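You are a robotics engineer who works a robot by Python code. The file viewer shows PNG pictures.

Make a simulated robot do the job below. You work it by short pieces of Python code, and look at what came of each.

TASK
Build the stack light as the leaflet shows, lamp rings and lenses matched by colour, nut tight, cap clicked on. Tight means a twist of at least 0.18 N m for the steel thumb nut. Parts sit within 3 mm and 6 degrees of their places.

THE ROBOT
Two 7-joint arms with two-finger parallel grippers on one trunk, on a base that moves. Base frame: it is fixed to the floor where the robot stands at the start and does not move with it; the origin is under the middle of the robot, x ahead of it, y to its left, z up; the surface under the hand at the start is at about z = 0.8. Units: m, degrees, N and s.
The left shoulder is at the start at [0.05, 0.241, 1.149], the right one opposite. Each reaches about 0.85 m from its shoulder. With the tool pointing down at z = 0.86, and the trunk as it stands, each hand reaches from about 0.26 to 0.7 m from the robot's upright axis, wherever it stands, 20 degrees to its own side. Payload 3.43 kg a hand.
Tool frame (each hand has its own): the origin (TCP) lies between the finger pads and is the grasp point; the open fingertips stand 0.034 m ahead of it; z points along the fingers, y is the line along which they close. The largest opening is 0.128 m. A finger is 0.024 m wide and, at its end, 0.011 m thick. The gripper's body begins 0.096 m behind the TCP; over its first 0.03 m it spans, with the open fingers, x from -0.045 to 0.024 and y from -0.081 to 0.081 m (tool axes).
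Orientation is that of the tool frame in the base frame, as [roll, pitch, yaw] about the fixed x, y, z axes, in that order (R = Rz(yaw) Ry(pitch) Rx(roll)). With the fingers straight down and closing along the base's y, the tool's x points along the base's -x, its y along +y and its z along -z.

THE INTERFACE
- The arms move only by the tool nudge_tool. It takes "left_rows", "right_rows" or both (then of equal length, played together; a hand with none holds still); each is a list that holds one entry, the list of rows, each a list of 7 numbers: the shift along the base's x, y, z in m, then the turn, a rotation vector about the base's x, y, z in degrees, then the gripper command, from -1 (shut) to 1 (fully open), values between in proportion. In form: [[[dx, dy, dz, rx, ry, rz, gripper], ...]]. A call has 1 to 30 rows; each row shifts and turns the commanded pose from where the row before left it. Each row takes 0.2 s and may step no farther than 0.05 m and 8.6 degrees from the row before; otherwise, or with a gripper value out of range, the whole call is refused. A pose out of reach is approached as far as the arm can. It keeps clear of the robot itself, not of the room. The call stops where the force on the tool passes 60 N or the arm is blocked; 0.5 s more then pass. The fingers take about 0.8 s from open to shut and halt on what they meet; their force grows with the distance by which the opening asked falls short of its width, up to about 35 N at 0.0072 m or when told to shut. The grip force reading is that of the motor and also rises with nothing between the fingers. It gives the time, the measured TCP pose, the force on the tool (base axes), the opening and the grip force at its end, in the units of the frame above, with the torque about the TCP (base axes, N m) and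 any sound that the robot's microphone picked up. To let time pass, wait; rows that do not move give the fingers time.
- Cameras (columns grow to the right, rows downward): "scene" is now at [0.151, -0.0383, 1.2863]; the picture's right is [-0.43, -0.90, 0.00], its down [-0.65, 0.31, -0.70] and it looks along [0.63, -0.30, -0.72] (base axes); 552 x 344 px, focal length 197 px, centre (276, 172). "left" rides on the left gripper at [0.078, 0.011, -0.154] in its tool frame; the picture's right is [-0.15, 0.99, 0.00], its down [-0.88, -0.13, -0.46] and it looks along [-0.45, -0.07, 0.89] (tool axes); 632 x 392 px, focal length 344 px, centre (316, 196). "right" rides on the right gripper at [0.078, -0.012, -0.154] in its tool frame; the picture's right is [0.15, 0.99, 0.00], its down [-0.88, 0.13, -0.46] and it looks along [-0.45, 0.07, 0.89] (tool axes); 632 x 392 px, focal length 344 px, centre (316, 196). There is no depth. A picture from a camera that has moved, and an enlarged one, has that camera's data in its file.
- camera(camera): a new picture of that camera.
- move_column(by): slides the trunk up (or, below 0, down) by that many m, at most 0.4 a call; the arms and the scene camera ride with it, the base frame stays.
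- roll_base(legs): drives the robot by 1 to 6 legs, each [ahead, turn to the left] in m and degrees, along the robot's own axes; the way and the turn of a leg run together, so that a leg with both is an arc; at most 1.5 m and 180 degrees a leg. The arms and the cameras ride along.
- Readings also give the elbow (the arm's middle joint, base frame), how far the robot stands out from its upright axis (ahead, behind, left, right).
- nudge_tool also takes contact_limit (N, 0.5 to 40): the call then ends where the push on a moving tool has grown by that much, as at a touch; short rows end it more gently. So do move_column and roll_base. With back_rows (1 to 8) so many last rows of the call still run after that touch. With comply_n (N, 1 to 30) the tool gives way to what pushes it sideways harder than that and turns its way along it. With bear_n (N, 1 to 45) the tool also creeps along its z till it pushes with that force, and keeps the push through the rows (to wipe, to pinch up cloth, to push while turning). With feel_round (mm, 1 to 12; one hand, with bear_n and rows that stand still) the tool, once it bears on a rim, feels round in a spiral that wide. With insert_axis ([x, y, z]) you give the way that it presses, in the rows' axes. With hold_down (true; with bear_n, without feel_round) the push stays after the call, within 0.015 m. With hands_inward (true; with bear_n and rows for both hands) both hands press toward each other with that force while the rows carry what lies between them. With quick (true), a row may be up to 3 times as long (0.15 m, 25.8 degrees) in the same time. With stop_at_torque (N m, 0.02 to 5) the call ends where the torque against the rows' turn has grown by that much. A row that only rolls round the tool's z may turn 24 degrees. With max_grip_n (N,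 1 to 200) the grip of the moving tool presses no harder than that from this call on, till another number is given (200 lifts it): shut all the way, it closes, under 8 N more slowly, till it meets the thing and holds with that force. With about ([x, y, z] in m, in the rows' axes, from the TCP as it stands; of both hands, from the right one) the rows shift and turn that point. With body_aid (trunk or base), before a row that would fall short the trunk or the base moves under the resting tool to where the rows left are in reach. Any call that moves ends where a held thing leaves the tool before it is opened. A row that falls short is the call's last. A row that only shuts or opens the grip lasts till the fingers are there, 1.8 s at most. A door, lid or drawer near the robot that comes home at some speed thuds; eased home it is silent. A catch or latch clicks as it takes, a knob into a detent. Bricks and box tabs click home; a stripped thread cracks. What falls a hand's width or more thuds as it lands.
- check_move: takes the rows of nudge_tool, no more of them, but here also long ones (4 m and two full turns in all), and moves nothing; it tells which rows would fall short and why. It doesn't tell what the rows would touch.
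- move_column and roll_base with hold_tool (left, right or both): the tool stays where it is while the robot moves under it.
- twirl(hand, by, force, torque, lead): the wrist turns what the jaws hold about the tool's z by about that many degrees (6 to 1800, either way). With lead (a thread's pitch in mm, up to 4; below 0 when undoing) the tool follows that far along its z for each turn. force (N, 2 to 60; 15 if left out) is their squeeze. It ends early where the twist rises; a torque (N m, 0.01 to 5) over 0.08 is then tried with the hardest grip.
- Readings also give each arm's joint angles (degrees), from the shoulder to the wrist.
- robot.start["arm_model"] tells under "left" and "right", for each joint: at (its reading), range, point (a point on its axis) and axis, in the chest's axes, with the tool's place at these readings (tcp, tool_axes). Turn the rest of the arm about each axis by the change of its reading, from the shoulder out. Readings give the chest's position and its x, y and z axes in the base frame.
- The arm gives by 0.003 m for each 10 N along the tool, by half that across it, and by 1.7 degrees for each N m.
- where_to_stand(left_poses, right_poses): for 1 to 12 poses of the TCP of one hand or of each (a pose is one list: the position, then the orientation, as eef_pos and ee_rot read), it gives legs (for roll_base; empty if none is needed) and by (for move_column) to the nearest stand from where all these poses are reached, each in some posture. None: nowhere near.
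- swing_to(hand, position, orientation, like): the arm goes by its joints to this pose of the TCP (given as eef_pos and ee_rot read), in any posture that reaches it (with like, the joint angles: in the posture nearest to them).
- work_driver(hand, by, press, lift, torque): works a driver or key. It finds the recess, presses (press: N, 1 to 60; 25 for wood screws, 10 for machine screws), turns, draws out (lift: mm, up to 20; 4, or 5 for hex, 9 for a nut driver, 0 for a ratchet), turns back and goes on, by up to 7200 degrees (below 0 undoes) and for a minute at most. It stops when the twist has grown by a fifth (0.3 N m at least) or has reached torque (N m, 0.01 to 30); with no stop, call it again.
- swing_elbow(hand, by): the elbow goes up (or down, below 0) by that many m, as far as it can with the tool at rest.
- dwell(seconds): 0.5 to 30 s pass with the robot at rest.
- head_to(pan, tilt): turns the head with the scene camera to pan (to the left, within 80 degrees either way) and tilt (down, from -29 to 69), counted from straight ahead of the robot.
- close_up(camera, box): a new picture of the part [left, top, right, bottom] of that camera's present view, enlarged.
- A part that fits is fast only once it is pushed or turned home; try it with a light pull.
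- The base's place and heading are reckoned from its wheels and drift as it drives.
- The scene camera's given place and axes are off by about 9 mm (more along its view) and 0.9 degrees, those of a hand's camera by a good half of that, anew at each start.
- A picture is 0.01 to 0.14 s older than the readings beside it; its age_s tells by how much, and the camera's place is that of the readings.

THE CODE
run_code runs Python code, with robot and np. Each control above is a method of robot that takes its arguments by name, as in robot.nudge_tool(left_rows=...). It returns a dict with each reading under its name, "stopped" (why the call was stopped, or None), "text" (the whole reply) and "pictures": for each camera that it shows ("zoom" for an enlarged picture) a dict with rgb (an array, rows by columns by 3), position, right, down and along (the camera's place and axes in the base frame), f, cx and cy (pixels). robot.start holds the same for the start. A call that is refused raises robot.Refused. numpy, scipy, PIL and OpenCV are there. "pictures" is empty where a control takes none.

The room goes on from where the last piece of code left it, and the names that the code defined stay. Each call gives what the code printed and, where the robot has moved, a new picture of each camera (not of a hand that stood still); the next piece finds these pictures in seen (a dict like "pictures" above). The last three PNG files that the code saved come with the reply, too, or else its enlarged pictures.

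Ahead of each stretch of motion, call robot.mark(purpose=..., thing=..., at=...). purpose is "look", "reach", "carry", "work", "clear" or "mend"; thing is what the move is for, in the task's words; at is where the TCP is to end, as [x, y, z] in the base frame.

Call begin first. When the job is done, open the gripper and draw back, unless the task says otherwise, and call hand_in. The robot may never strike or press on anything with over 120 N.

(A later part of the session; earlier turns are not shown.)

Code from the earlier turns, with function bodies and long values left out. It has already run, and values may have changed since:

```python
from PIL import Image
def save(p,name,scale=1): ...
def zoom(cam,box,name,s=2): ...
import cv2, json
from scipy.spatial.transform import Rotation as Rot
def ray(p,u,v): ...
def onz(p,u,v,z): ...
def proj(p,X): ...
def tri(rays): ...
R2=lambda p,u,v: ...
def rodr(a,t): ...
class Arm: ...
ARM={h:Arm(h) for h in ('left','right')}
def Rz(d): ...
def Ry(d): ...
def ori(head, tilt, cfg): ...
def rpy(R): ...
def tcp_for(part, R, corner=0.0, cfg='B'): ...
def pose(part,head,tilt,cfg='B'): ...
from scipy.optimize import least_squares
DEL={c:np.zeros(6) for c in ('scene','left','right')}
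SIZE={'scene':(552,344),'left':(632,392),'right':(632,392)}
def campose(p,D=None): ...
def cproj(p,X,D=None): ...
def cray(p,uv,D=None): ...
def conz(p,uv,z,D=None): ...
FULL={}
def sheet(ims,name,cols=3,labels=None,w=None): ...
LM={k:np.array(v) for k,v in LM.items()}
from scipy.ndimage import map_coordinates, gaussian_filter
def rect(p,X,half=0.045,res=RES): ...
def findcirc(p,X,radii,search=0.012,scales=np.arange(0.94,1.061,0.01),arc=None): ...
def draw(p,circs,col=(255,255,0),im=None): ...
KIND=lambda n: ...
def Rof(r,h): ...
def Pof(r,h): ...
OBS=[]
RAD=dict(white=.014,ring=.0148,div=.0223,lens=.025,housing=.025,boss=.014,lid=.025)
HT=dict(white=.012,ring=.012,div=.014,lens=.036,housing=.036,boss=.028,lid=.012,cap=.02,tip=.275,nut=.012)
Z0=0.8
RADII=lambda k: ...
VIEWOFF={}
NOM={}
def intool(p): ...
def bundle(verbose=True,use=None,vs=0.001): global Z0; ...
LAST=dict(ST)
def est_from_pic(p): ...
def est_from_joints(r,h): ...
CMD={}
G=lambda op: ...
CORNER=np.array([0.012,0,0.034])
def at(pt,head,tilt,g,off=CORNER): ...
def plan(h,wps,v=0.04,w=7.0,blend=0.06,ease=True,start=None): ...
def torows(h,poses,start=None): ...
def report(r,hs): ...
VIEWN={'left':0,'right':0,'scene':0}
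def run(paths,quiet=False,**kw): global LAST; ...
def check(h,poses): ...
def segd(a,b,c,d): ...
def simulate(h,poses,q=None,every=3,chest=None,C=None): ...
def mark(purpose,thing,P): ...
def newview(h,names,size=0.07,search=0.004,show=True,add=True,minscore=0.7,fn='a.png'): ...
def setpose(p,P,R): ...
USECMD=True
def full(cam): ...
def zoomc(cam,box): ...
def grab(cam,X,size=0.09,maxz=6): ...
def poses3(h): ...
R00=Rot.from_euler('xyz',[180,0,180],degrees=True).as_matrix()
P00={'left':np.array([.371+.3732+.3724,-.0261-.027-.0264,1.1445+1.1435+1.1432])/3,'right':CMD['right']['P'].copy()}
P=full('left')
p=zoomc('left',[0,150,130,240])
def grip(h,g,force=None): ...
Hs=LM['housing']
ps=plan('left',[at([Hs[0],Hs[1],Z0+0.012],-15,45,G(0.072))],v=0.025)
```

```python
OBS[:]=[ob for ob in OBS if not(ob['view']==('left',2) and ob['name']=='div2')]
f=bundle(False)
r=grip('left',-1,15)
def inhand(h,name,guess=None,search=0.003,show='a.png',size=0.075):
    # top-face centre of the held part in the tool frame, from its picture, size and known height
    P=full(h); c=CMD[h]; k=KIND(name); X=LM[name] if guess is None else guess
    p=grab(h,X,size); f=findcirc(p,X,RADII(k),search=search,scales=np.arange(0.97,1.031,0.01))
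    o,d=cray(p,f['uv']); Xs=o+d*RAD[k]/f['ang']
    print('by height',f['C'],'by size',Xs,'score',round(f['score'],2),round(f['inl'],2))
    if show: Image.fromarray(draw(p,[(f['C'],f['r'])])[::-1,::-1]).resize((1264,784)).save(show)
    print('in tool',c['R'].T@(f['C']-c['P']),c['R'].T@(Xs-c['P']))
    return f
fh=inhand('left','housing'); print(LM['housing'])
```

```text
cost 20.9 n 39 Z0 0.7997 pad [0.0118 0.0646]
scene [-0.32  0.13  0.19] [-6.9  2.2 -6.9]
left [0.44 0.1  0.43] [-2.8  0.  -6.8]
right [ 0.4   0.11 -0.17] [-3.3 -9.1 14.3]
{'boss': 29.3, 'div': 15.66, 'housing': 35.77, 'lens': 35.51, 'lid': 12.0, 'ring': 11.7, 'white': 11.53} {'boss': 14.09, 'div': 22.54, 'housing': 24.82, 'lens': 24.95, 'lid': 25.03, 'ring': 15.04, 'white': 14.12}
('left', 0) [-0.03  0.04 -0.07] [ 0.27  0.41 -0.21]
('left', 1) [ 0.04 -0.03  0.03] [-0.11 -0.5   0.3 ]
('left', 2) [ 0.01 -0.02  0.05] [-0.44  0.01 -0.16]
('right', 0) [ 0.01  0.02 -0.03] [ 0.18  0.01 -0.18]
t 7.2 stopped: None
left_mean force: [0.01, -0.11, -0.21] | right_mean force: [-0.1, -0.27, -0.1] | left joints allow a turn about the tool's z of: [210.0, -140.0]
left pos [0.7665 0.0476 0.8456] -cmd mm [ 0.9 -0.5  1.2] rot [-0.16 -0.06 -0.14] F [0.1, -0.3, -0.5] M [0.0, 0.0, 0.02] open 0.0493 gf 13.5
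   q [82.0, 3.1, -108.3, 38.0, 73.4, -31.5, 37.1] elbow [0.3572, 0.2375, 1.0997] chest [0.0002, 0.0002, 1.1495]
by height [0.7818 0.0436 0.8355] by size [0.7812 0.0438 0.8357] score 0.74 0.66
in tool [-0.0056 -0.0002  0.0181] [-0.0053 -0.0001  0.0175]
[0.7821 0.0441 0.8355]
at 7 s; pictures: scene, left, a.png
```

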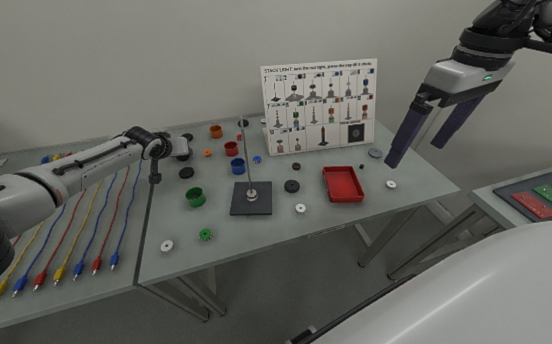

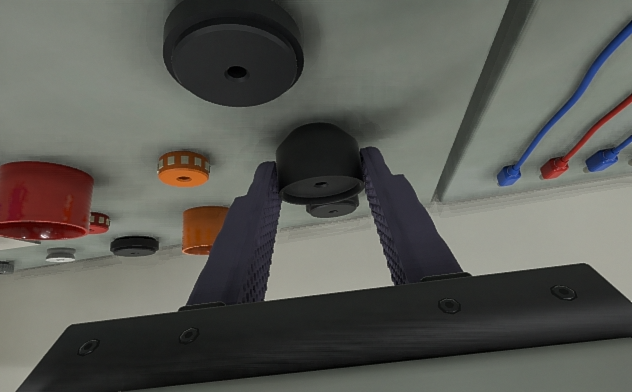

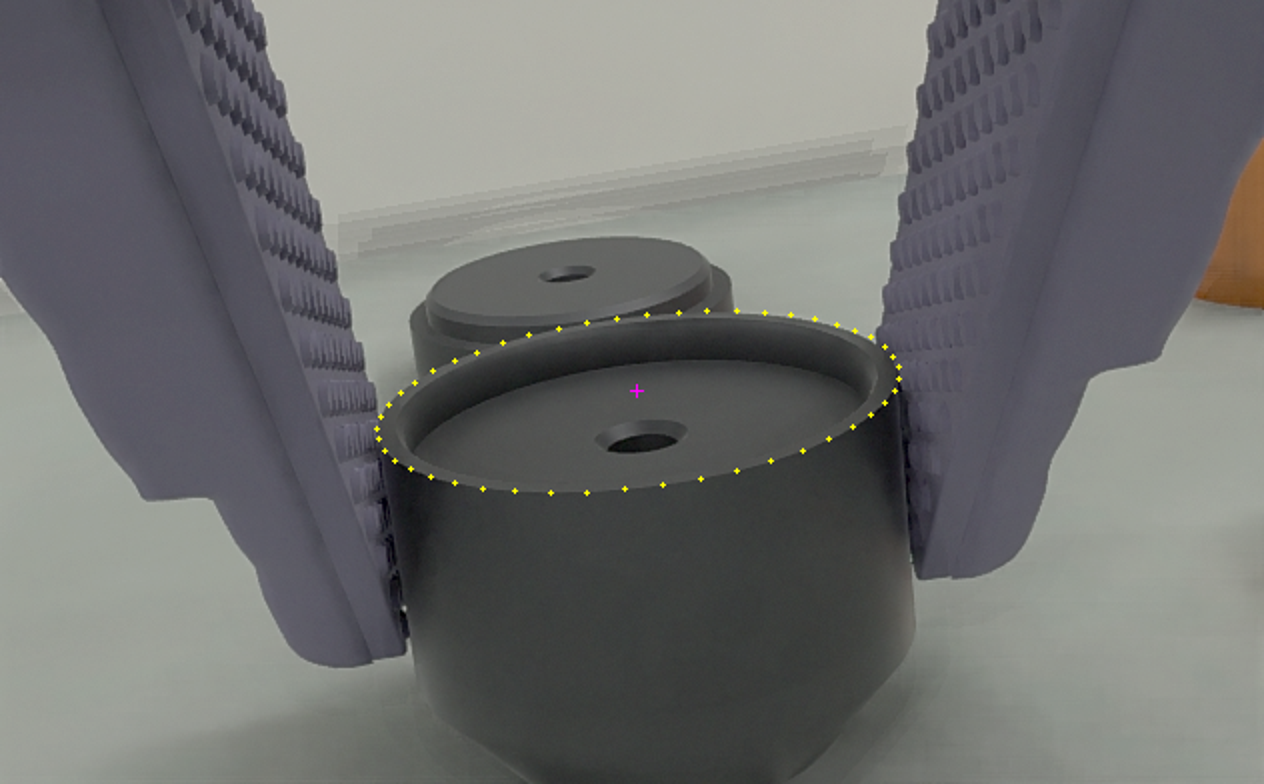

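```python
def box(x,y,z,st=0.008):
    ax=[np.linspace(a,b,max(2,int(abs(b-a)/st)+2)) for a,b in(x,y,z)]
    g=np.stack(np.meshgrid(*ax),-1).reshape(-1,3); on=np.zeros(len(g),bool)
    for i,(a,b) in enumerate((x,y,z)): on|=np.isclose(g[:,i],a)|np.isclose(g[:,i],b)
    return g[on]
def cyl(r,z0,z1):
    th=np.linspace(0,2*np.pi,24,endpoint=False); return np.array([[r*np.cos(t),r*np.sin(t),z] for t in th for z in np.linspace(z0,z1,7)])
BODY={h:np.vstack([box((-.026,.026),(-.073,.073),(-.145,-.096)),box((-.047,0),(-.03,.03),(-.15,-.096)),cyl(.045,-.2,-.145),cyl(.06,-.28,-.2),
    box((.056,.104),(s*.011-.024,s*.011+.024),(-.19,-.143)),box((.03,.06),(-.012,.012),(-.19,-.165))]) for h,s in(('left',1),('right',-1))}
def handpts(h,op):
    return np.vstack([BODY[h]]+[box((-.012,.012),sorted((s*op/2,s*(op/2+.011))),(.005,.034)) for s in(-1,1)]+[box((-.014,.014),sorted((s*op/2,s*(op/2+.018))),(-.096,.005)) for s in(-1,1)])
GONE=set(); STACKTOP=[None]
OUTR=dict(white=.014,ring=.0155,div=.025,lens=.025,housing=.025,lid=.025,cap=.008,nut=.015)
LEAF=dict(fl=np.array([.657,-.246,.8]),fr=np.array([.552,-.655,.8]),tl=np.array([.752,-.268,1.08]))
def dcyl(X,c,r,z0,z1):
    a=np.hypot(X[:,0]-c[0],X[:,1]-c[1])-r; b=np.maximum(z0-X[:,2],X[:,2]-z1)
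    return np.where((a>0)|(b>0),np.hypot(np.maximum(a,0),np.maximum(b,0)),np.maximum(a,b))
def drect(X,o,u,v):
    lu=np.linalg.norm(u);lv=np.linalg.norm(v);u=u/lu;v=v/lv;d=X-o
    return np.linalg.norm(d-np.clip(d@u,0,lu)[:,None]*u-np.clip(d@v,0,lv)[:,None]*v,axis=1)
TRAY=np.array([.425,-.395])
def obst(X,skip=()):
    out={'table':X[:,2].min()-Z0,'rod':dcyl(X,LM['boss'],.003,.8,1.08).min(),'plate':dcyl(X,LM['boss'],.075,.8,.812).min(),
     'leaflet':drect(X,LEAF['fl'],LEAF['fr']-LEAF['fl'],LEAF['tl']-LEAF['fl']).min()-.003,'tray':dcyl(X,TRAY,.075,.8,.83).min()}
    if STACKTOP[0]: out['stack']=dcyl(X,LM['boss'],.025,.8,STACKTOP[0]).min()
    for n in LM:
        if KIND(n) in OUTR and n not in GONE: out[n]=dcyl(X,LM[n],OUTR[KIND(n)],.8,LM[n][2]).min()
    return {k:v for k,v in out.items() if k not in skip}
HELD={'left':None,'right':None}
def clear(h,poses,op=None,skip=(),thr=0.03,arm=True,q=None,chest=None,C=None):
    best={}; q=np.radians(LAST[h+'_joint angles']) if q is None else q; chest=np.array(LAST['chest position']) if chest is None else chest; C=np.array(LAST['chest axes']).T if C is None else C
    emax=0; qs=[]
    for i,(P,R,g) in enumerate(poses):
        X=handpts(h,(g+1)*.064 if op is None else op)@R.T+P; d=obst(X,skip)
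        if HELD[h] is not None and op is not None:
            b=P+R@HELD[h]['off']; k=KIND(HELD[h]['name']); d.update({'part-'+a:v for a,v in obst(cyl(OUTR[k],0,HT[k])+b,skip).items() if a!='table'})
        if arm:
            q,e=ARM[h].ik(C.T@(P-chest),C.T@R,q); emax=max(emax,e); qs.append(np.degrees(q)); J=ARM[h].fk(q)[2]@C.T+chest; t=np.linspace(0,1,16)[:,None]
            d.update({'arm-'+a:v-0.065 for a,v in obst(np.vstack([J[1]+(J[3]-J[1])*t,J[3]+(J[5]-J[3])*t]),skip).items() if a in('rod','leaflet','table','stack')})
        for k,v in d.items():
            if v<best.get(k,(9,))[0]: best[k]=(round(float(v),3),i)
    print(len(poses),'rows; near:',{k:v for k,v in best.items() if v[0]<thr})
    if arm: qs=np.array(qs); print('   ik err',round(emax,4),'q end',qs[-1].round(0),'min',qs.min(0).round(0),'max',qs.max(0).round(0),'elbow',J[3].round(3))
    return q
def hold(h,name,top):
    c=CMD[h]; k=KIND(name); HELD[h]=dict(name=name,off=c['R'].T@(np.array(top)-[0,0,HT[k]]-c['P']),top=c['R'].T@(np.array(top)-c['P'])); GONE.add(name); print(HELD[h])
hold('left','housing',[0.7815,0.0437,0.8356])
def pat(h,X,head,tilt,g=-1): return at(X,head,tilt,g,off=HELD[h]['off'])
B=LM['boss']; TIPZ=1.08
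ps=plan('left',[pat('left',[0.775,0.044,0.88],-15,45),pat('left',[0.60,-0.03,1.125],-42,45),pat('left',[B[0],B[1],TIPZ+0.012],-50,45)],blend=[0.04,0.06])
q=clear('left',ps,op=0.05); check('left',ps)
dn=plan('left',[pat('left',[B[0],B[1],0.83],-50,45)],start=dict(zip('PRg',ps[-1])))
clear('left',dn,op=0.05,q=q)
```

```text
{'name': 'housing', 'off': array([ 0.0199, -0.0002,  0.0431]), 'top': array([-0.0054, -0.0002,  0.0178])}
15 rows; near: {'table': (0.028, 0), 'rod': (0.029, 13), 'part-rod': (0.018, 13)}
   ik err 0.0001 q end [117.  17. -93.  99.  90. -54.  39.] min [  84.    4. -108.   41.   73.  -57.   27.] max [117.  23. -93.  99.  94. -33.  42.] elbow [0.319 0.315 1.287]
15 rows: every row is in reach
9 rows; near: {'rod': (0.022, 8), 'part-rod': (0.022, 8), 'part-plate': (0.018, 8)}
   ik err 0.0 q end [  91.   15. -111.  102.   43.  -40.   65.] min [  91.   15. -111.  100.   43.  -52.   41.] max [116.  18. -94. 106.  88. -40.  65.] elbow [0.355 0.302 1.147]
at 7 s; pictures: scene
```

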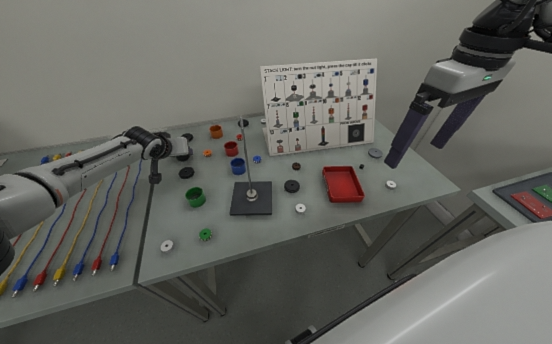

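```python
mark('carry','black housing onto the rod',pat('left',[B[0],B[1],0.829],-50,45)[0])
r=run({'left':ps})
def axisview(h,zs=(1.08,1.054,1.02),size=0.09):
    c=CMD[h]; b=c['P']+c['R']@HELD[h]['off']; t=c['P']+c['R']@HELD[h]['top']; k=KIND(HELD[h]['name']); ims=[];pp={}
    for cam in(h,'scene'):
        full(cam); p=grab(cam,(b+t)/2-[0,0,0.015],size); pp[cam]=p
        im=draw(p,[(np.r_[LM['boss'][:2],z],0.003) for z in zs],col=(0,255,255)); im=draw(p,[(t,RAD[k])],im=im)
        ims.append(im[::-1,::-1] if cam!='scene' else im)
    sheet(ims,'a.png',cols=2,w=900); return pp
pp=axisview('left'); poses3('left')
```

```text
t 10.7 stopped: None
left joints allow a turn about the tool's z of: [210.0, -130.0]
left pos [ 0.4921 -0.1072  1.1345] -cmd mm [ 0.5 -1.5 -2. ] rot [ 0.14  0.3  -0.04] F [0.0, -0.1, -2.0] M [-0.01, -0.04, 0.0] open 0.0493 gf 13.1
   q [118.1, 17.3, -93.8, 98.4, 91.0, -53.3, 39.1] elbow [0.319, 0.3154, 1.2915] chest [0.0003, 0.0003, 1.1497]
left read/pic/joints - cmd mm [ 0.5 -1.5 -2. ] [ 0.8 -1.3 -0.2] [-0.5  0.   0. ]
at 11 s; pictures: scene, left, a.png
```

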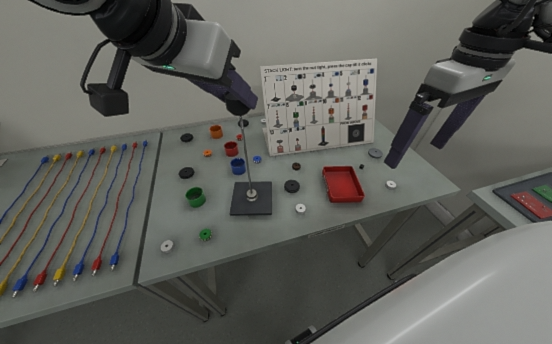

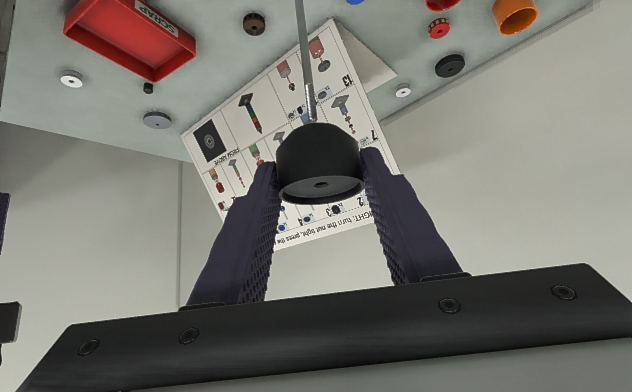

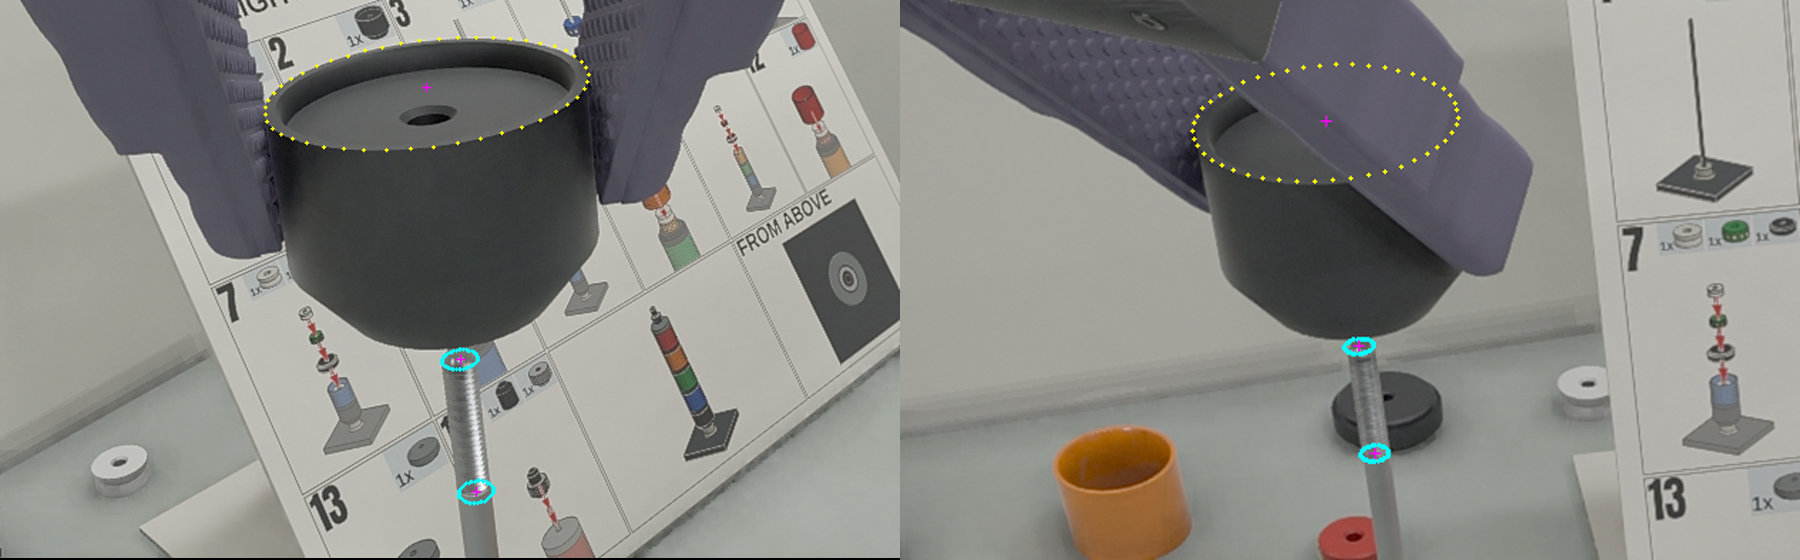

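```python
def rodoff(p,z0,z1,xy=None,rad=0.003,span=0.005):
    xy=LM['boss'][:2] if xy is None else xy
    o,_=campose(p); d=xy-o[:2]; d/=np.linalg.norm(d); n=np.array([-d[1],d[0],0])   # to the camera's left
    s=np.arange(-span-rad,span+rad,0.00005); zs=np.linspace(z0,z1,60)
    X=np.array([[np.r_[xy,z]+n*t for t in s] for z in zs]); uv=cproj(p,X)-0.5
    H,W=p['rgb'].shape[:2]; ok=((uv[...,0]>0)&(uv[...,0]<W-1)&(uv[...,1]>0)&(uv[...,1]<H-1)).all(1)
    if ok.sum()<5: return None
    im=cv2.remap(p['rgb'].astype(np.float32),uv[ok,:,0].astype(np.float32),uv[ok,:,1].astype(np.float32),cv2.INTER_LINEAR)
    g=np.tanh(np.linalg.norm(np.gradient(gaussian_filter(im,(0,1.5,0)),axis=1),axis=2)/3).mean(0)
    best=(0,)
    for w in range(int(rad*2*0.94/0.00005),int(rad*2*1.06/0.00005)+1):
        sc=np.sqrt(g[:-w]*g[w:]); i=sc.argmax()
        if sc[i]>best[0]: best=(sc[i],(s[i]+s[i+w])/2,w*0.05)
    return dict(off=best[1],n=n,w=best[2],score=float(best[0]))
o=newview('left',['wR','lid','burnt','rring','div4','w4','olens'],search=0.008,minscore=0.75,fn='b.png')
full('scene'); p=grab('scene',LM['div4']); f4=findcirc(p,LM['div4'],RADII('div'),search=0.008,scales=np.arange(.97,1.031,.01)); f4.update(name='div4',view=('scene',0)); print(f4['C'],f4['score']); OBS.append(f4)
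f=bundle(False)
for cam in('left','scene'):
    p=grab(cam,np.r_[LM['boss'][:2],1.045],0.075); print(cam,rodoff(p,1.056,1.076),rodoff(p,1.015,1.05))
print(LM['boss'])
```

```text
wR d mm [ 2.06 -0.95] r 14.06 score 0.97 1.0 
lid d mm [ 2.49 -2.25] r 25.02 score 0.75 0.83 SKIP
burnt d mm [ 2.83 -1.68] r 15.0 score 0.96 0.91 
rring d mm [ 4.89 -2.09] r 15.01 score 0.96 0.74 
div4 d mm [ 6.9  -4.49] r 22.55 score 0.89 0.45 
w4 d mm [ 5.9  -3.72] r 14.23 score 0.97 0.96 
olens d mm [ 6.15 -2.2 ] r 25.16 score 0.93 0.87 
[ 0.8989 -0.2271  0.8154] 0.6083095073699951
cost 24.8 n 46 Z0 0.8001 pad [0.0118 0.0647]
scene [-0.26  0.19  0.15] [-7.6  2.8 -6.7]
left [0.51 0.1  0.31] [-2.8  0.3 -7.1]
right [ 0.34  0.09 -0.22] [-3.2 -9.2 14. ]
{'boss': 29.43, 'div': 14.77, 'housing': 35.6, 'lens': 35.66, 'lid': 12.0, 'ring': 11.86, 'white': 11.73} {'boss': 14.08, 'div': 22.55, 'housing': 24.84, 'lens': 24.95, 'lid': 25.07, 'ring': 15.01, 'white': 14.11}
('left', 0) [-0.08  0.04  0.  ] [ 0.28  0.49 -0.07]
('left', 1) [ 0.02 -0.03  0.04] [-0.02 -0.33  0.45]
('left', 2) [-0.   -0.02  0.03] [-0.45  0.18 -0.07]
('left', 4) [ 0.09 -0.01 -0.12] [-0.41 -0.37 -0.36]
('right', 0) [ 0.    0.01 -0.05] [ 0.06  0.15 -0.24]
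left {'off': np.float64(0.00019999999999995022), 'n': array([0.7953, 0.6063, 0.    ]), 'w': 5.9, 'score': 0.957051157951355} {'off': np.float64(0.00027499999999994976), 'n': array([0.7953, 0.6063, 0.    ]), 'w': 5.95, 'score': 0.9651145935058594}
scene {'off': np.float64(0.00017499999999995037), 'n': array([0.2463, 0.9692, 0.    ]), 'w': 5.95, 'score': 0.932928740978241} {'off': np.float64(0.00019999999999995022), 'n': array([0.2463, 0.9692, 0.    ]), 'w': 5.800000000000001, 'score': 0.8290409445762634}
[ 0.5021 -0.1184  0.8296]
at 11 s; pictures: b.png
```

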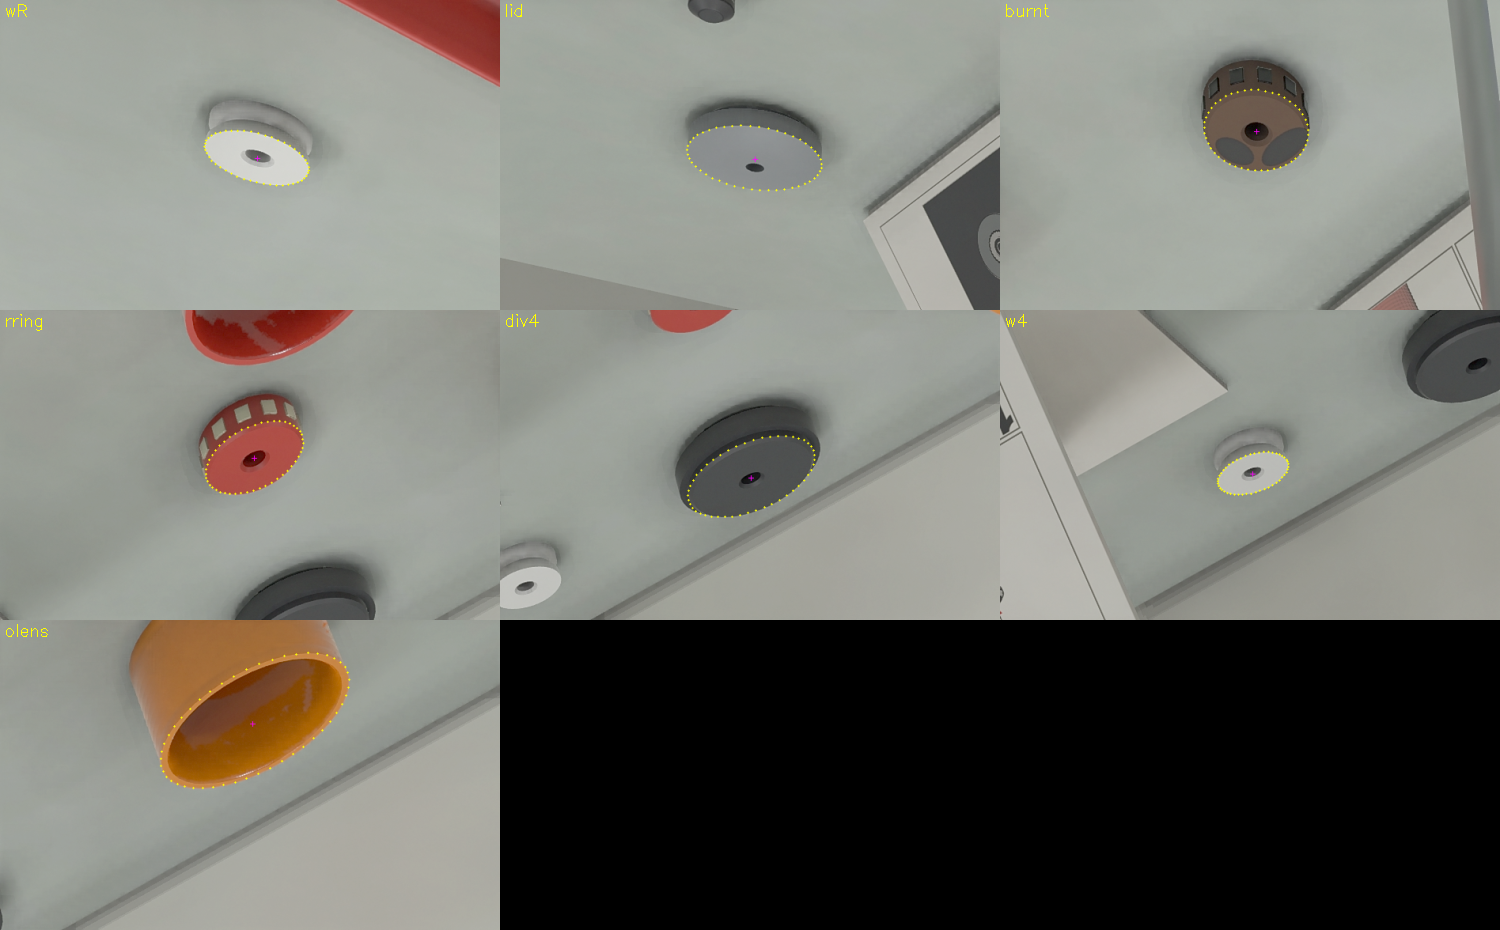

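```python
def refit_held(h,show=None):
    c=CMD[h]; n=HELD[h]['name']; k=KIND(n); t=c['P']+c['R']@HELD[h]['top']; full(h)
    p=grab(h,t,0.075 if OUTR[k]>0.02 else 0.045); f=findcirc(p,t,RADII(k),search=0.003,scales=np.arange(0.97,1.031,0.01))
    o,d=cray(p,f['uv']); Xs=o+d*RAD[k]/f['ang']
    print('held top: by height',((f['C']-t)*1000).round(2),'by size',((Xs-t)*1000).round(2),'score',round(f['score'],2),round(f['inl'],2))
    if show: Image.fromarray(draw(p,[(f['C'],f['r'])])[::-1,::-1]).save(show)
    return f['C'],Xs,t
a,b,t=refit_held('left'); hold('left','housing',(a+b)/2)
B=LM['boss']+[0.0001,0.0002,0]
def line(h,target,step):
    c=CMD[h]; n=max(1,int(np.ceil(np.linalg.norm(target[0]-c['P'])/step))); return [(c['P']+(target[0]-c['P'])*(i+1)/n,target[1],target[2]) for i in range(n)]
ps=[pat('left',[B[0],B[1],1.087],-50,45)]+[pat('left',[B[0],B[1],z],-50,45) for z in np.arange(1.083,1.040,-0.004)]
print((ps[0][0]-CMD['left']['P'])*1000)
r=run({'left':ps},contact_limit=3)
```

```text
held top: by height [0.06 0.33 0.  ] by size [ 0.94 -0.83 -0.5 ] score 0.82 0.67
{'name': 'housing', 'off': array([0.0196, 0.0001, 0.0435]), 'top': array([-0.0056,  0.0001,  0.0184])}
[-0.3034  0.403  -4.9209]
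t 13.4 stopped: stopped in row 11 (left hand): the force on the tool changed by as much as was asked; the commanded pose now lies on the row's line, as far along as the tool got
left joints allow a turn about the tool's z of: [210.0, -130.0] | stopped in row 11 (left hand): the force on the tool changed by as much as was asked; the commanded pose now lies on the row's line, as far along as the tool got
left pos [ 0.4901 -0.1054  1.0973] -cmd mm [-1.2 -0.1  9.7] rot [ 0.09  0.36 -0.01] F [-0.2, 0.1, -1.4] M [0.0, 0.04, 0.0] open 0.0493 gf 13.3
   q [114.9, 17.8, -96.3, 101.6, 84.9, -50.5, 43.1] elbow [0.3214, 0.3181, 1.2748] chest [0.0002, 0.0001, 1.1497]
at 13 s; pictures: scene, left, 142_zoom.png
```

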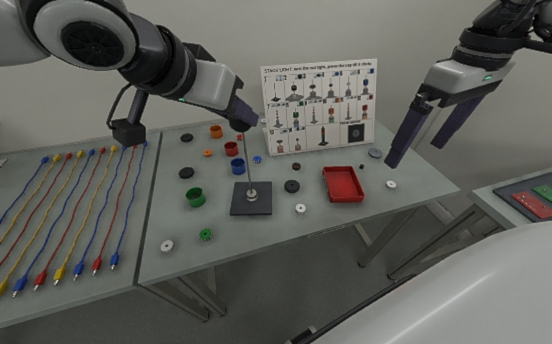

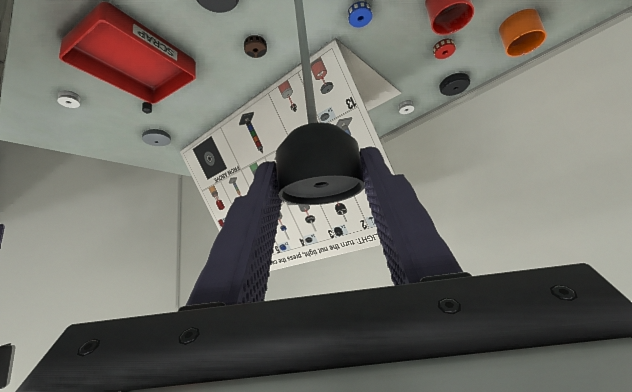

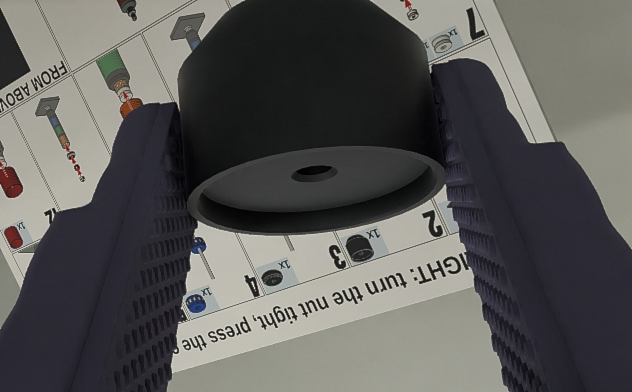

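```python
def avgpos(h):
    p=robot.camera(camera=h)['pictures'][h]; p['cam']=h
    return (Pof(LAST,h)+est_from_pic(p)[0]+est_from_joints(LAST,h)[0])/3
def resync(h,axis=(0,0,1)):
    a=np.array(axis,float); a/=np.linalg.norm(a); d=avgpos(h)-CMD[h]['P']; CMD[h]['P']=CMD[h]['P']+a*(d@a); print('resync by',(d*1000).round(1))
def pnp(h,names,search=0.006,minscore=0.75,add=False):
    # where the hand truly is, against its commanded pose, from parts on the bench
    o=newview(h,names,search=search,show=False,add=add,minscore=minscore); o=[f for f in o.values() if f['score']>minscore]; c=CMD[h]
    def res(x):
        q=setpose(dict(cam=h),c['P']+x[3:],Rot.from_rotvec(x[:3]).as_matrix()@c['R']); out=[]
        for f in o:
            pp=dict(f['p']); pp.update(q); dist=np.linalg.norm(LM[f['name']]-q['position'])
            out+=list((cproj(pp,LM[f['name']])-f['uv'])/pp['f']/np.hypot(0.0003,0.0002/dist))
        return np.r_[out,x[:3]/0.003,x[3:]/0.002]
    x=least_squares(res,np.zeros(6),x_scale=0.001,loss='soft_l1').x; print('true-cmd: rot',np.degrees(x[:3]).round(2),'mm',(x[3:]*1000).round(2)); return x
resync('left')
x=pnp('left',['wR','burnt','rring','div4','w4','olens','bring'])
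for cam in('left','scene'):
    full(cam); p=grab(cam,np.r_[LM['boss'][:2],1.01],0.075); print(cam,rodoff(p,0.99,1.035))
a,b,t=refit_held('left'); print('bottom',CMD['left']['P']+CMD['left']['R']@HELD['left']['off'])
pp=axisview('left',zs=(1.04,1.02))
```

```text
resync by [-0.4 -0.  10.2]
wR d mm [0.85 1.03] r 14.01 score 0.97 1.0 
burnt d mm [ 0.93 -0.36] r 14.95 score 0.96 0.87 
rring d mm [ 1.98 -1.08] r 14.91 score 0.96 0.69 
div4 d mm [ 2.8  -1.68] r 22.57 score 0.87 0.46 
w4 d mm [ 2.36 -1.76] r 14.16 score 0.97 0.96 
olens d mm [ 2.62 -1.19] r 25.03 score 0.92 0.93 
bring d mm [ 1.17 -0.68] r 14.94 score 0.96 0.96 
true-cmd: rot [-0.    0.2   0.05] mm [-0.16  0.43  0.32]
left {'off': np.float64(-0.00010000000000004797), 'n': array([0.7953, 0.6063, 0.    ]), 'w': 5.9, 'score': 0.9729515314102173}
scene {'off': np.float64(0.00012499999999995067), 'n': array([0.2459, 0.9693, 0.    ]), 'w': 5.75, 'score': 0.8082462549209595}
held top: by height [-0.05 -0.03  0.  ] by size [ 0.24 -0.41 -0.17] score 0.8 0.7
bottom [ 0.5022 -0.1182  1.0532]
at 13 s; pictures: a.png
```

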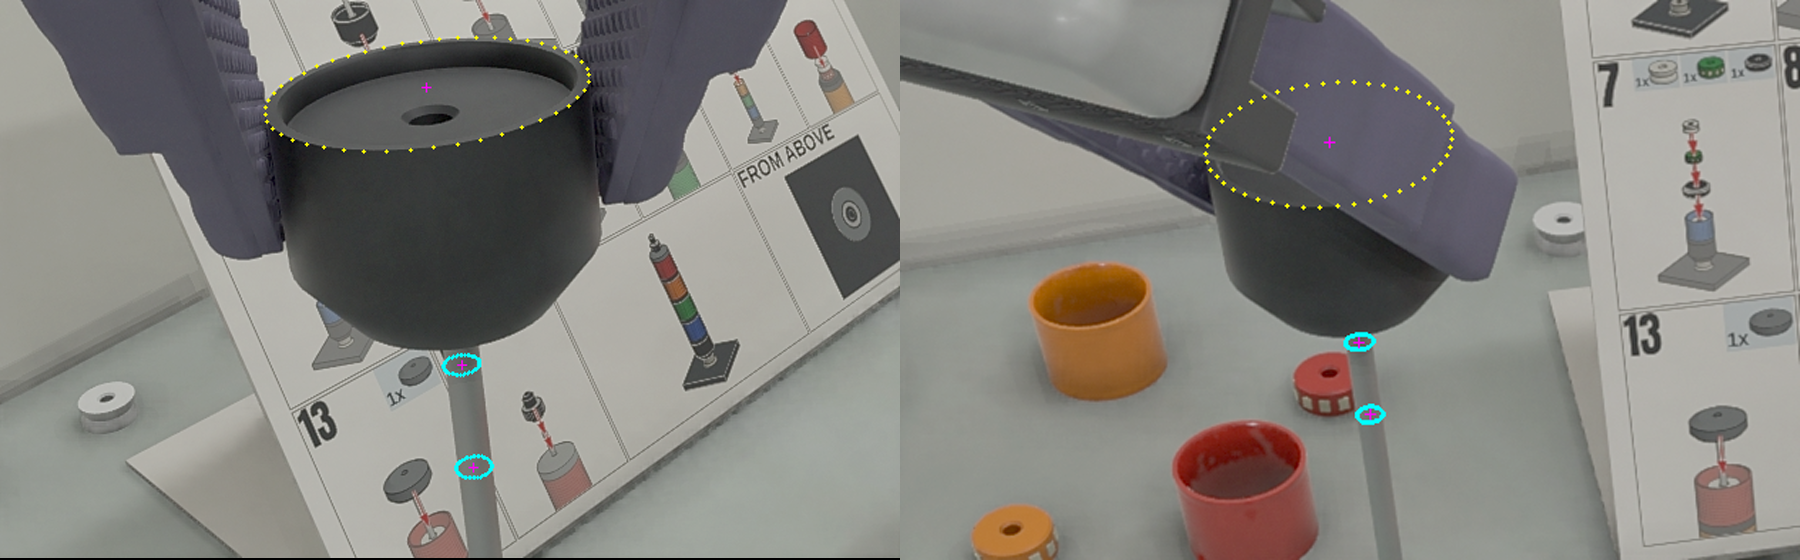

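```python
def down(h,dz,step,dxy=(0,0)):
    c=CMD[h]; return line(h,(c['P']+np.array([dxy[0],dxy[1],-dz]),c['R'],c['g']),step)
r=run({'left':down('left',0.03,0.005)},contact_limit=6)
if r['stopped']: resync('left')
print('bottom',CMD['left']['P']+CMD['left']['R']@HELD['left']['off'])
for cam in('left','scene'):
    full(cam); p=grab(cam,np.r_[LM['boss'][:2],0.985],0.075); print(cam,rodoff(p,0.96,1.005))
a,b,t=refit_held('left','a.png')
```

```text
t 15.2 stopped: None
left joints allow a turn about the tool's z of: [220.0, -130.0]
left pos [ 0.4901 -0.1042  1.0678] -cmd mm [-1.2  1.1 -0. ] rot [-0.15 -0.13  0.1 ] F [-0.3, -0.3, -0.7] M [-0.01, 0.0, -0.03] open 0.0493 gf 12.8
   q [112.2, 18.0, -98.5, 104.0, 78.8, -48.3, 47.0] elbow [0.3295, 0.3197, 1.2597] chest [0.0002, 0.0002, 1.1497]
bottom [ 0.5022 -0.1182  1.0232]
left {'off': np.float64(-0.00030000000000004676), 'n': array([0.7953, 0.6063, 0.    ]), 'w': 6.0, 'score': 0.9696500301361084}
scene {'off': np.float64(4.9999999999951125e-05), 'n': array([0.2459, 0.9693, 0.    ]), 'w': 5.800000000000001, 'score': 0.8675908446311951}
held top: by height [ 0.04 -0.08  0.  ] by size [ 0.24 -0.33 -0.11] score 0.77 0.66
at 15 s; pictures: scene, left, a.png
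```

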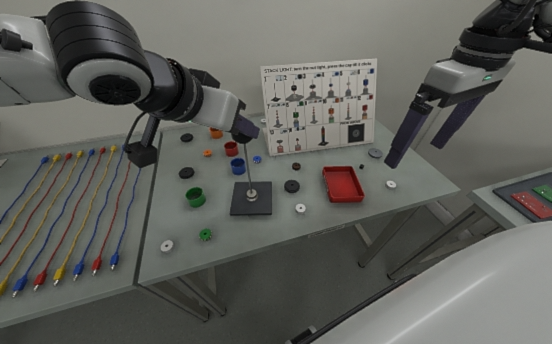

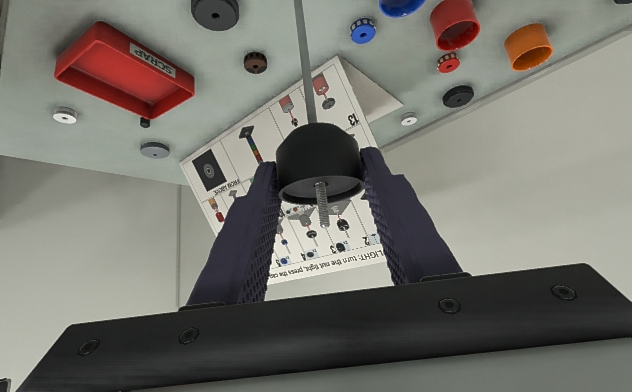

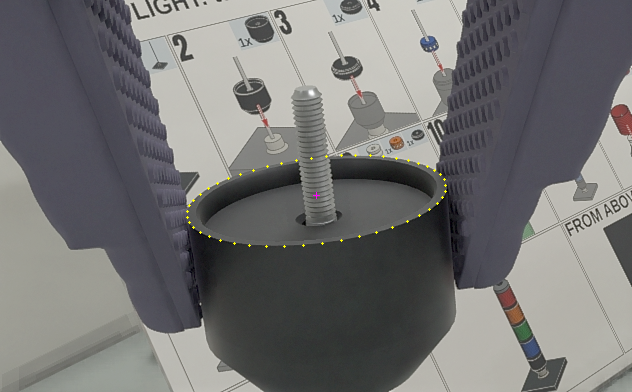

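```python
def bottom(h): return CMD[h]['P']+CMD[h]['R']@HELD[h]['off']
def slide(h,z,v=0.014):
    c=CMD[h]; dz=bottom(h)[2]-z; return plan(h,[(c['P']-[0,0,dz],c['R'],c['g'])],v=v)
r=run({'left':slide('left',LM['boss'][2]+0.005)})
if not r['stopped']:
    r=run({'left':down('left',0.009,0.0015)},contact_limit=4)
    if r['stopped']: resync('left')
print('bottom',bottom('left'))
full('scene'); p=grab('scene',np.r_[LM['boss'][:2],1.03],0.075); print(rodoff(p,1.0,1.05))
pp=axisview('left',zs=(0.83,0.88))
```

```text
t 18.8 stopped: None
left joints allow a turn about the tool's z of: [310.0, -180.0]
left pos [ 0.4905 -0.1047  0.8788] -cmd mm [-0.8  0.6 -0.4] rot [-0.15 -0.13  0.1 ] F [-0.2, 0.4, -0.9] M [-0.05, 0.06, -0.04] open 0.0493 gf 13.1
   q [90.9, 15.3, -110.2, 102.9, 43.6, -40.3, 64.0] elbow [0.3548, 0.3045, 1.1461] chest [0.0001, 0.0001, 1.15]
t 20.7 stopped: stopped in row 7 (left hand): the force on the tool changed by as much as was asked; the commanded pose now lies on the row's line, as far along as the tool got
left joints allow a turn about the tool's z of: [310.0, -180.0] | stopped in row 7 (left hand): the force on the tool changed by as much as was asked; the commanded pose now lies on the row's line, as far along as the tool got
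left pos [ 0.4899 -0.1058  0.8738] -cmd mm [-1.4 -0.5  3.6] rot [-0.2  -0.07  0.03] F [-0.1, 0.8, 1.2] M [0.0, 0.0, 0.01] open 0.0493 gf 13.4
   q [90.1, 15.3, -110.2, 102.7, 42.9, -40.3, 64.0] elbow [0.3562, 0.3037, 1.1433] chest [0.0001, 0.0002, 1.15]
resync by [-0.7 -0.4  3.9]
bottom [ 0.5022 -0.1182  0.8295]
{'off': np.float64(7.499999999995097e-05), 'n': array([0.2459, 0.9693, 0.    ]), 'w': 5.75, 'score': 0.8659545183181763}
at 21 s; pictures: scene, left, a.png
```

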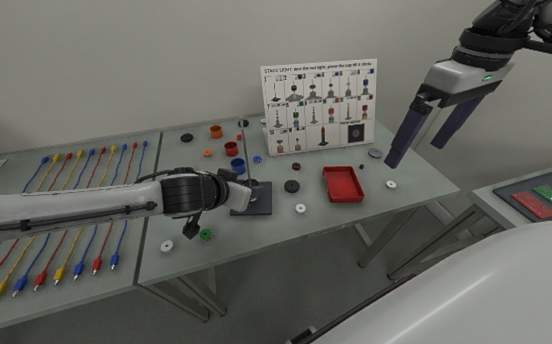

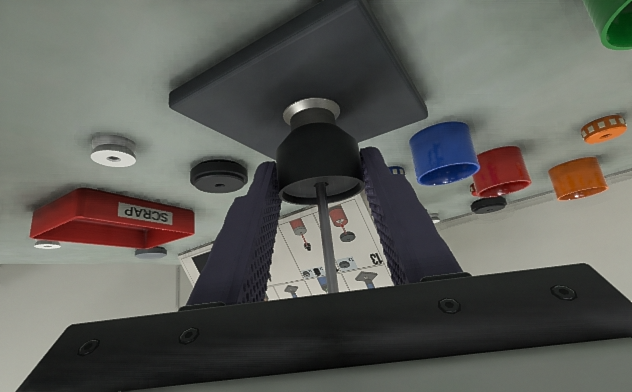

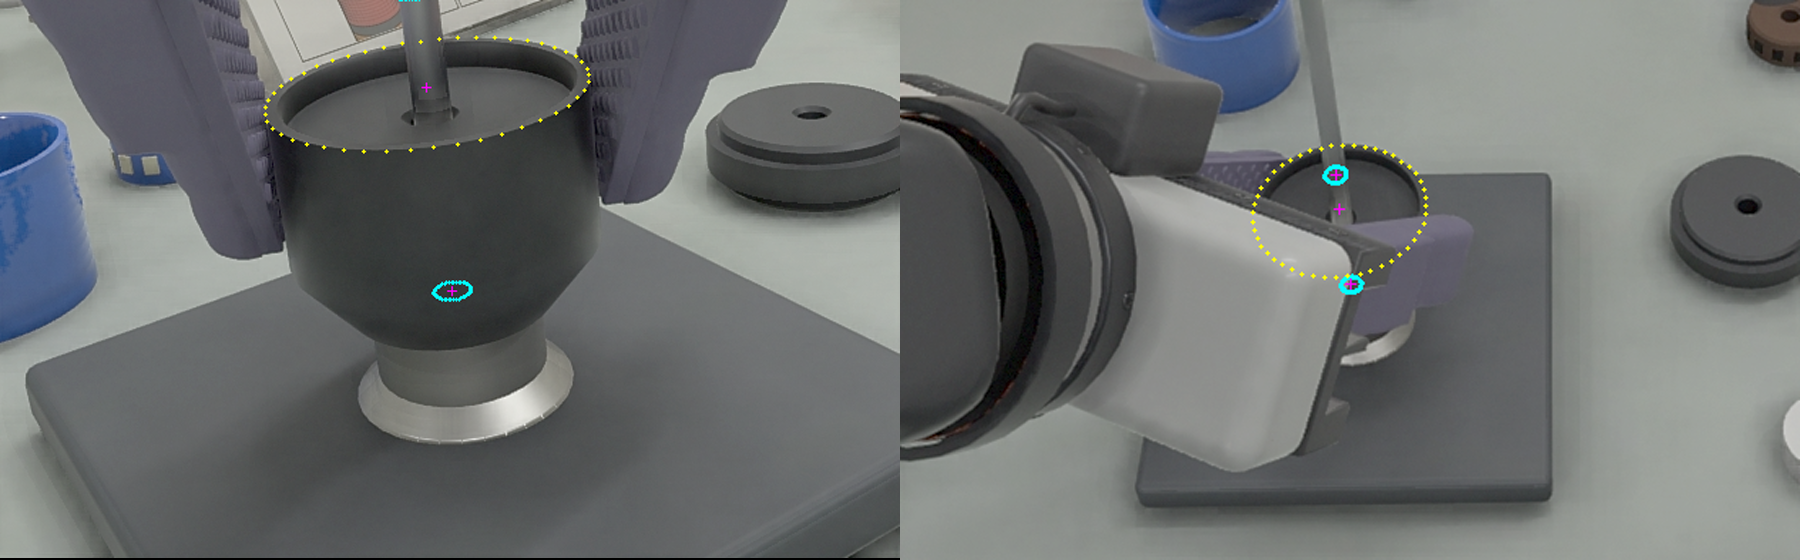

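```python
o=newview('left',['wN','div3','blens','oring','olens','wR'],search=0.005,minscore=0.75,show=False)
f=bundle(False)
D=LM['div3']; p=grab('left',D-[0,0,.008],0.04)
Dv=VIEWOFF[('left',VIEWN['left'])]; DEL['left']+=Dv
im=draw(p,[(np.r_[D[:2],Z0+z],r) for z,r in((0.004,.025),(0.012,.025))]); DEL['left']-=Dv
Image.fromarray(im[::-1,::-1]).resize((1264,784),Image.LANCZOS).save('a.png')
print({n:LM[n].round(4).tolist() for n in ('boss','div1','div3','bring','wN','wL')})
```

```text
wN d mm [-0.21  1.85] r 13.85 score 0.97 0.99 
div3 d mm [-0.86  2.58] r 22.4 score 0.78 0.46 
blens d mm [-3.38  1.46] r 24.34 score 0.93 0.71 
oring d mm [-3.92 -0.19] r 15.49 score 0.84 0.4 
olens d mm [-6.52  2.38] r 24.92 score 0.23 0.08 SKIP
wR d mm [0.14 9.22] r 13.75 score 0.07 0.76 SKIP
cost 31.5 n 50 Z0 0.7998 pad [0.0118 0.0647]
scene [-0.26  0.18  0.16] [-7.4  3.  -6.9]
left [0.5  0.13 0.32] [-2.9  0.3 -7.4]
right [ 0.43  0.07 -0.2 ] [-3.1 -8.9 13.7]
{'boss': 29.38, 'div': 14.71, 'housing': 35.7, 'lens': 35.59, 'lid': 12.0, 'ring': 11.9, 'white': 11.71} {'boss': 14.1, 'div': 22.6, 'housing': 24.86, 'lens': 24.92, 'lid': 25.08, 'ring': 15.07, 'white': 14.1}
('left', 0) [-0.08  0.02 -0.  ] [0.18 0.37 0.03]
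('left', 1) [ 0.03 -0.03  0.04] [-0.06 -0.51  0.65]
('left', 2) [ 0.01 -0.02  0.03] [-0.44 -0.03  0.07]
('left', 4) [ 0.09 -0.04 -0.12] [-0.49 -0.46 -0.18]
('left', 8) [-0.02  0.04  0.  ] [ 0.11  0.5  -0.61]
('right', 0) [ 0.    0.01 -0.04] [-0.01  0.24 -0.32]
{'boss': [0.5021, -0.1186, 0.8291], 'div1': [0.6933, 0.0452, 0.8145], 'div3': [0.4887, -0.2477, 0.8145], 'bring': [0.6545, -0.1956, 0.8117], 'wN': [0.4045, -0.2299, 0.8115], 'wL': [0.4518, 0.1258, 0.8115]}
at 21 s; pictures: a.png
```

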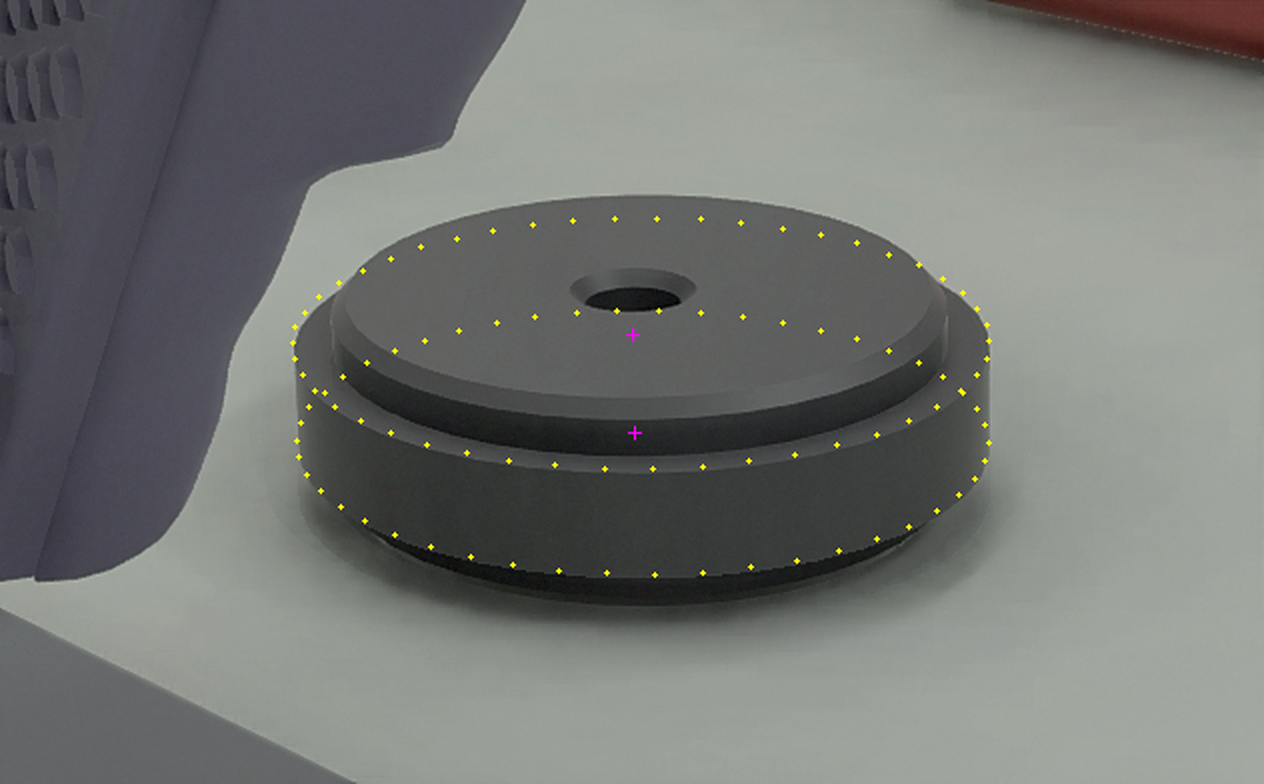

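```python
def setg(poses,g): return [(P,R,g) for P,R,_ in poses]
def corner(h): return CMD[h]['P']+CMD[h]['R']@CORNER
def hv(head): return np.array([np.cos(np.radians(head)),np.sin(np.radians(head)),0])
UP=np.array([0,0,1.])
def release(h,op,thing):
    mark('clear',thing,CMD[h]['P']); r=grip(h,G(op)); HELD[h]=None; return r
STACKTOP[0]=0.8653
D=LM['div1']; c=corner('left')
tgt=at([D[0],D[1],Z0+0.005],-40,45,0)
ps=setg(plan('left',[at(c-hv(-50)*0.06+UP*0.05,-50,45,-1),at(np.r_[D[:2],0.885]-hv(-40)*0.03,-40,45,-1),(tgt[0],tgt[1],-1)],blend=[0.03,0.05],v=0.035),G(0.075))
H0=HELD['left'];HELD['left']=None
clear('left',ps); check('left',ps)
```

```text
13 rows; near: {'table': (0.005, 12), 'stack': (0.012, 0), 'div1': (0.012, 12)}
   ik err 0.0002 q end [  88.   21. -117.   67.   91.  -19.   11.] min [  88.   17. -119.   67.   43.  -44.   11.] max [ 102.   31. -109.  116.   91.  -19.   65.] elbow [0.345 0.337 1.133]
13 rows: every row is in reach
at 21 s; pictures: scene
```

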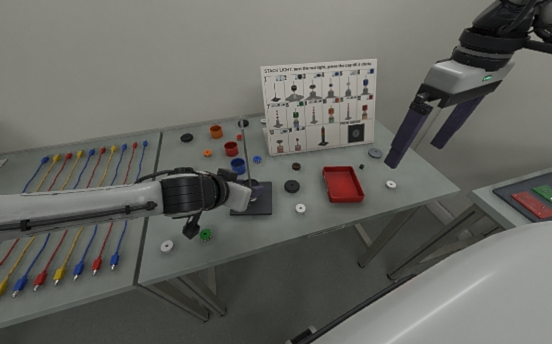

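```python
release('left',0.075,'black housing')
mark('reach','black divider',tgt[0])
r=run({'left':ps})
o=newview('left',['div1','oring','rlens','olens'],search=0.004,minscore=0.75,add=False); poses3('left')
```

```text
t 21.2 stopped: None
left_mean force: [0.06, -0.15, -0.13] | right_mean force: [-0.05, -0.54, 0.31] | left joints allow a turn about the tool's z of: [310.0, -180.0]
left pos [ 0.49   -0.1057  0.8737] -cmd mm [-1.3 -0.4 -0.4] rot [-0.2  -0.07  0.03] F [-0.6, 1.1, 0.4] M [0.04, -0.02, 0.03] open 0.0757 gf 0.0
   q [90.1, 15.3, -110.2, 102.7, 42.9, -40.3, 64.0] elbow [0.3562, 0.3037, 1.1433] chest [0.0002, 0.0002, 1.15]
t 24.2 stopped: None
left joints allow a turn about the tool's z of: [180.0, -210.0]
left pos [0.682  0.0573 0.8373] -cmd mm [0.6 2.1 0. ] rot [-0.11  0.09 -0.14] F [0.0, -0.3, 0.1] M [-0.02, 0.01, 0.01] open 0.0757 gf 0.0
   q [87.8, 21.7, -115.9, 67.0, 91.7, -19.9, 9.6] elbow [0.3443, 0.3379, 1.1272] chest [0.0002, 0.0002, 1.15]
div1 d mm [-0.15 -3.38] r 22.94 score 0.72 0.43 SKIP
oring d mm [-0.85 -2.57] r 14.91 score 0.72 0.51 SKIP
rlens d mm [-1.3  -4.04] r 25.66 score 0.14 0.29 SKIP
olens d mm [ 0.16 -3.72] r 25.24 score 0.8 0.5 
left read/pic/joints - cmd mm [0.6 2.1 0. ] [ 1.6  1.  -0.3] [1.  2.3 0.4]
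at 24 s; pictures: scene, left, a.png
```

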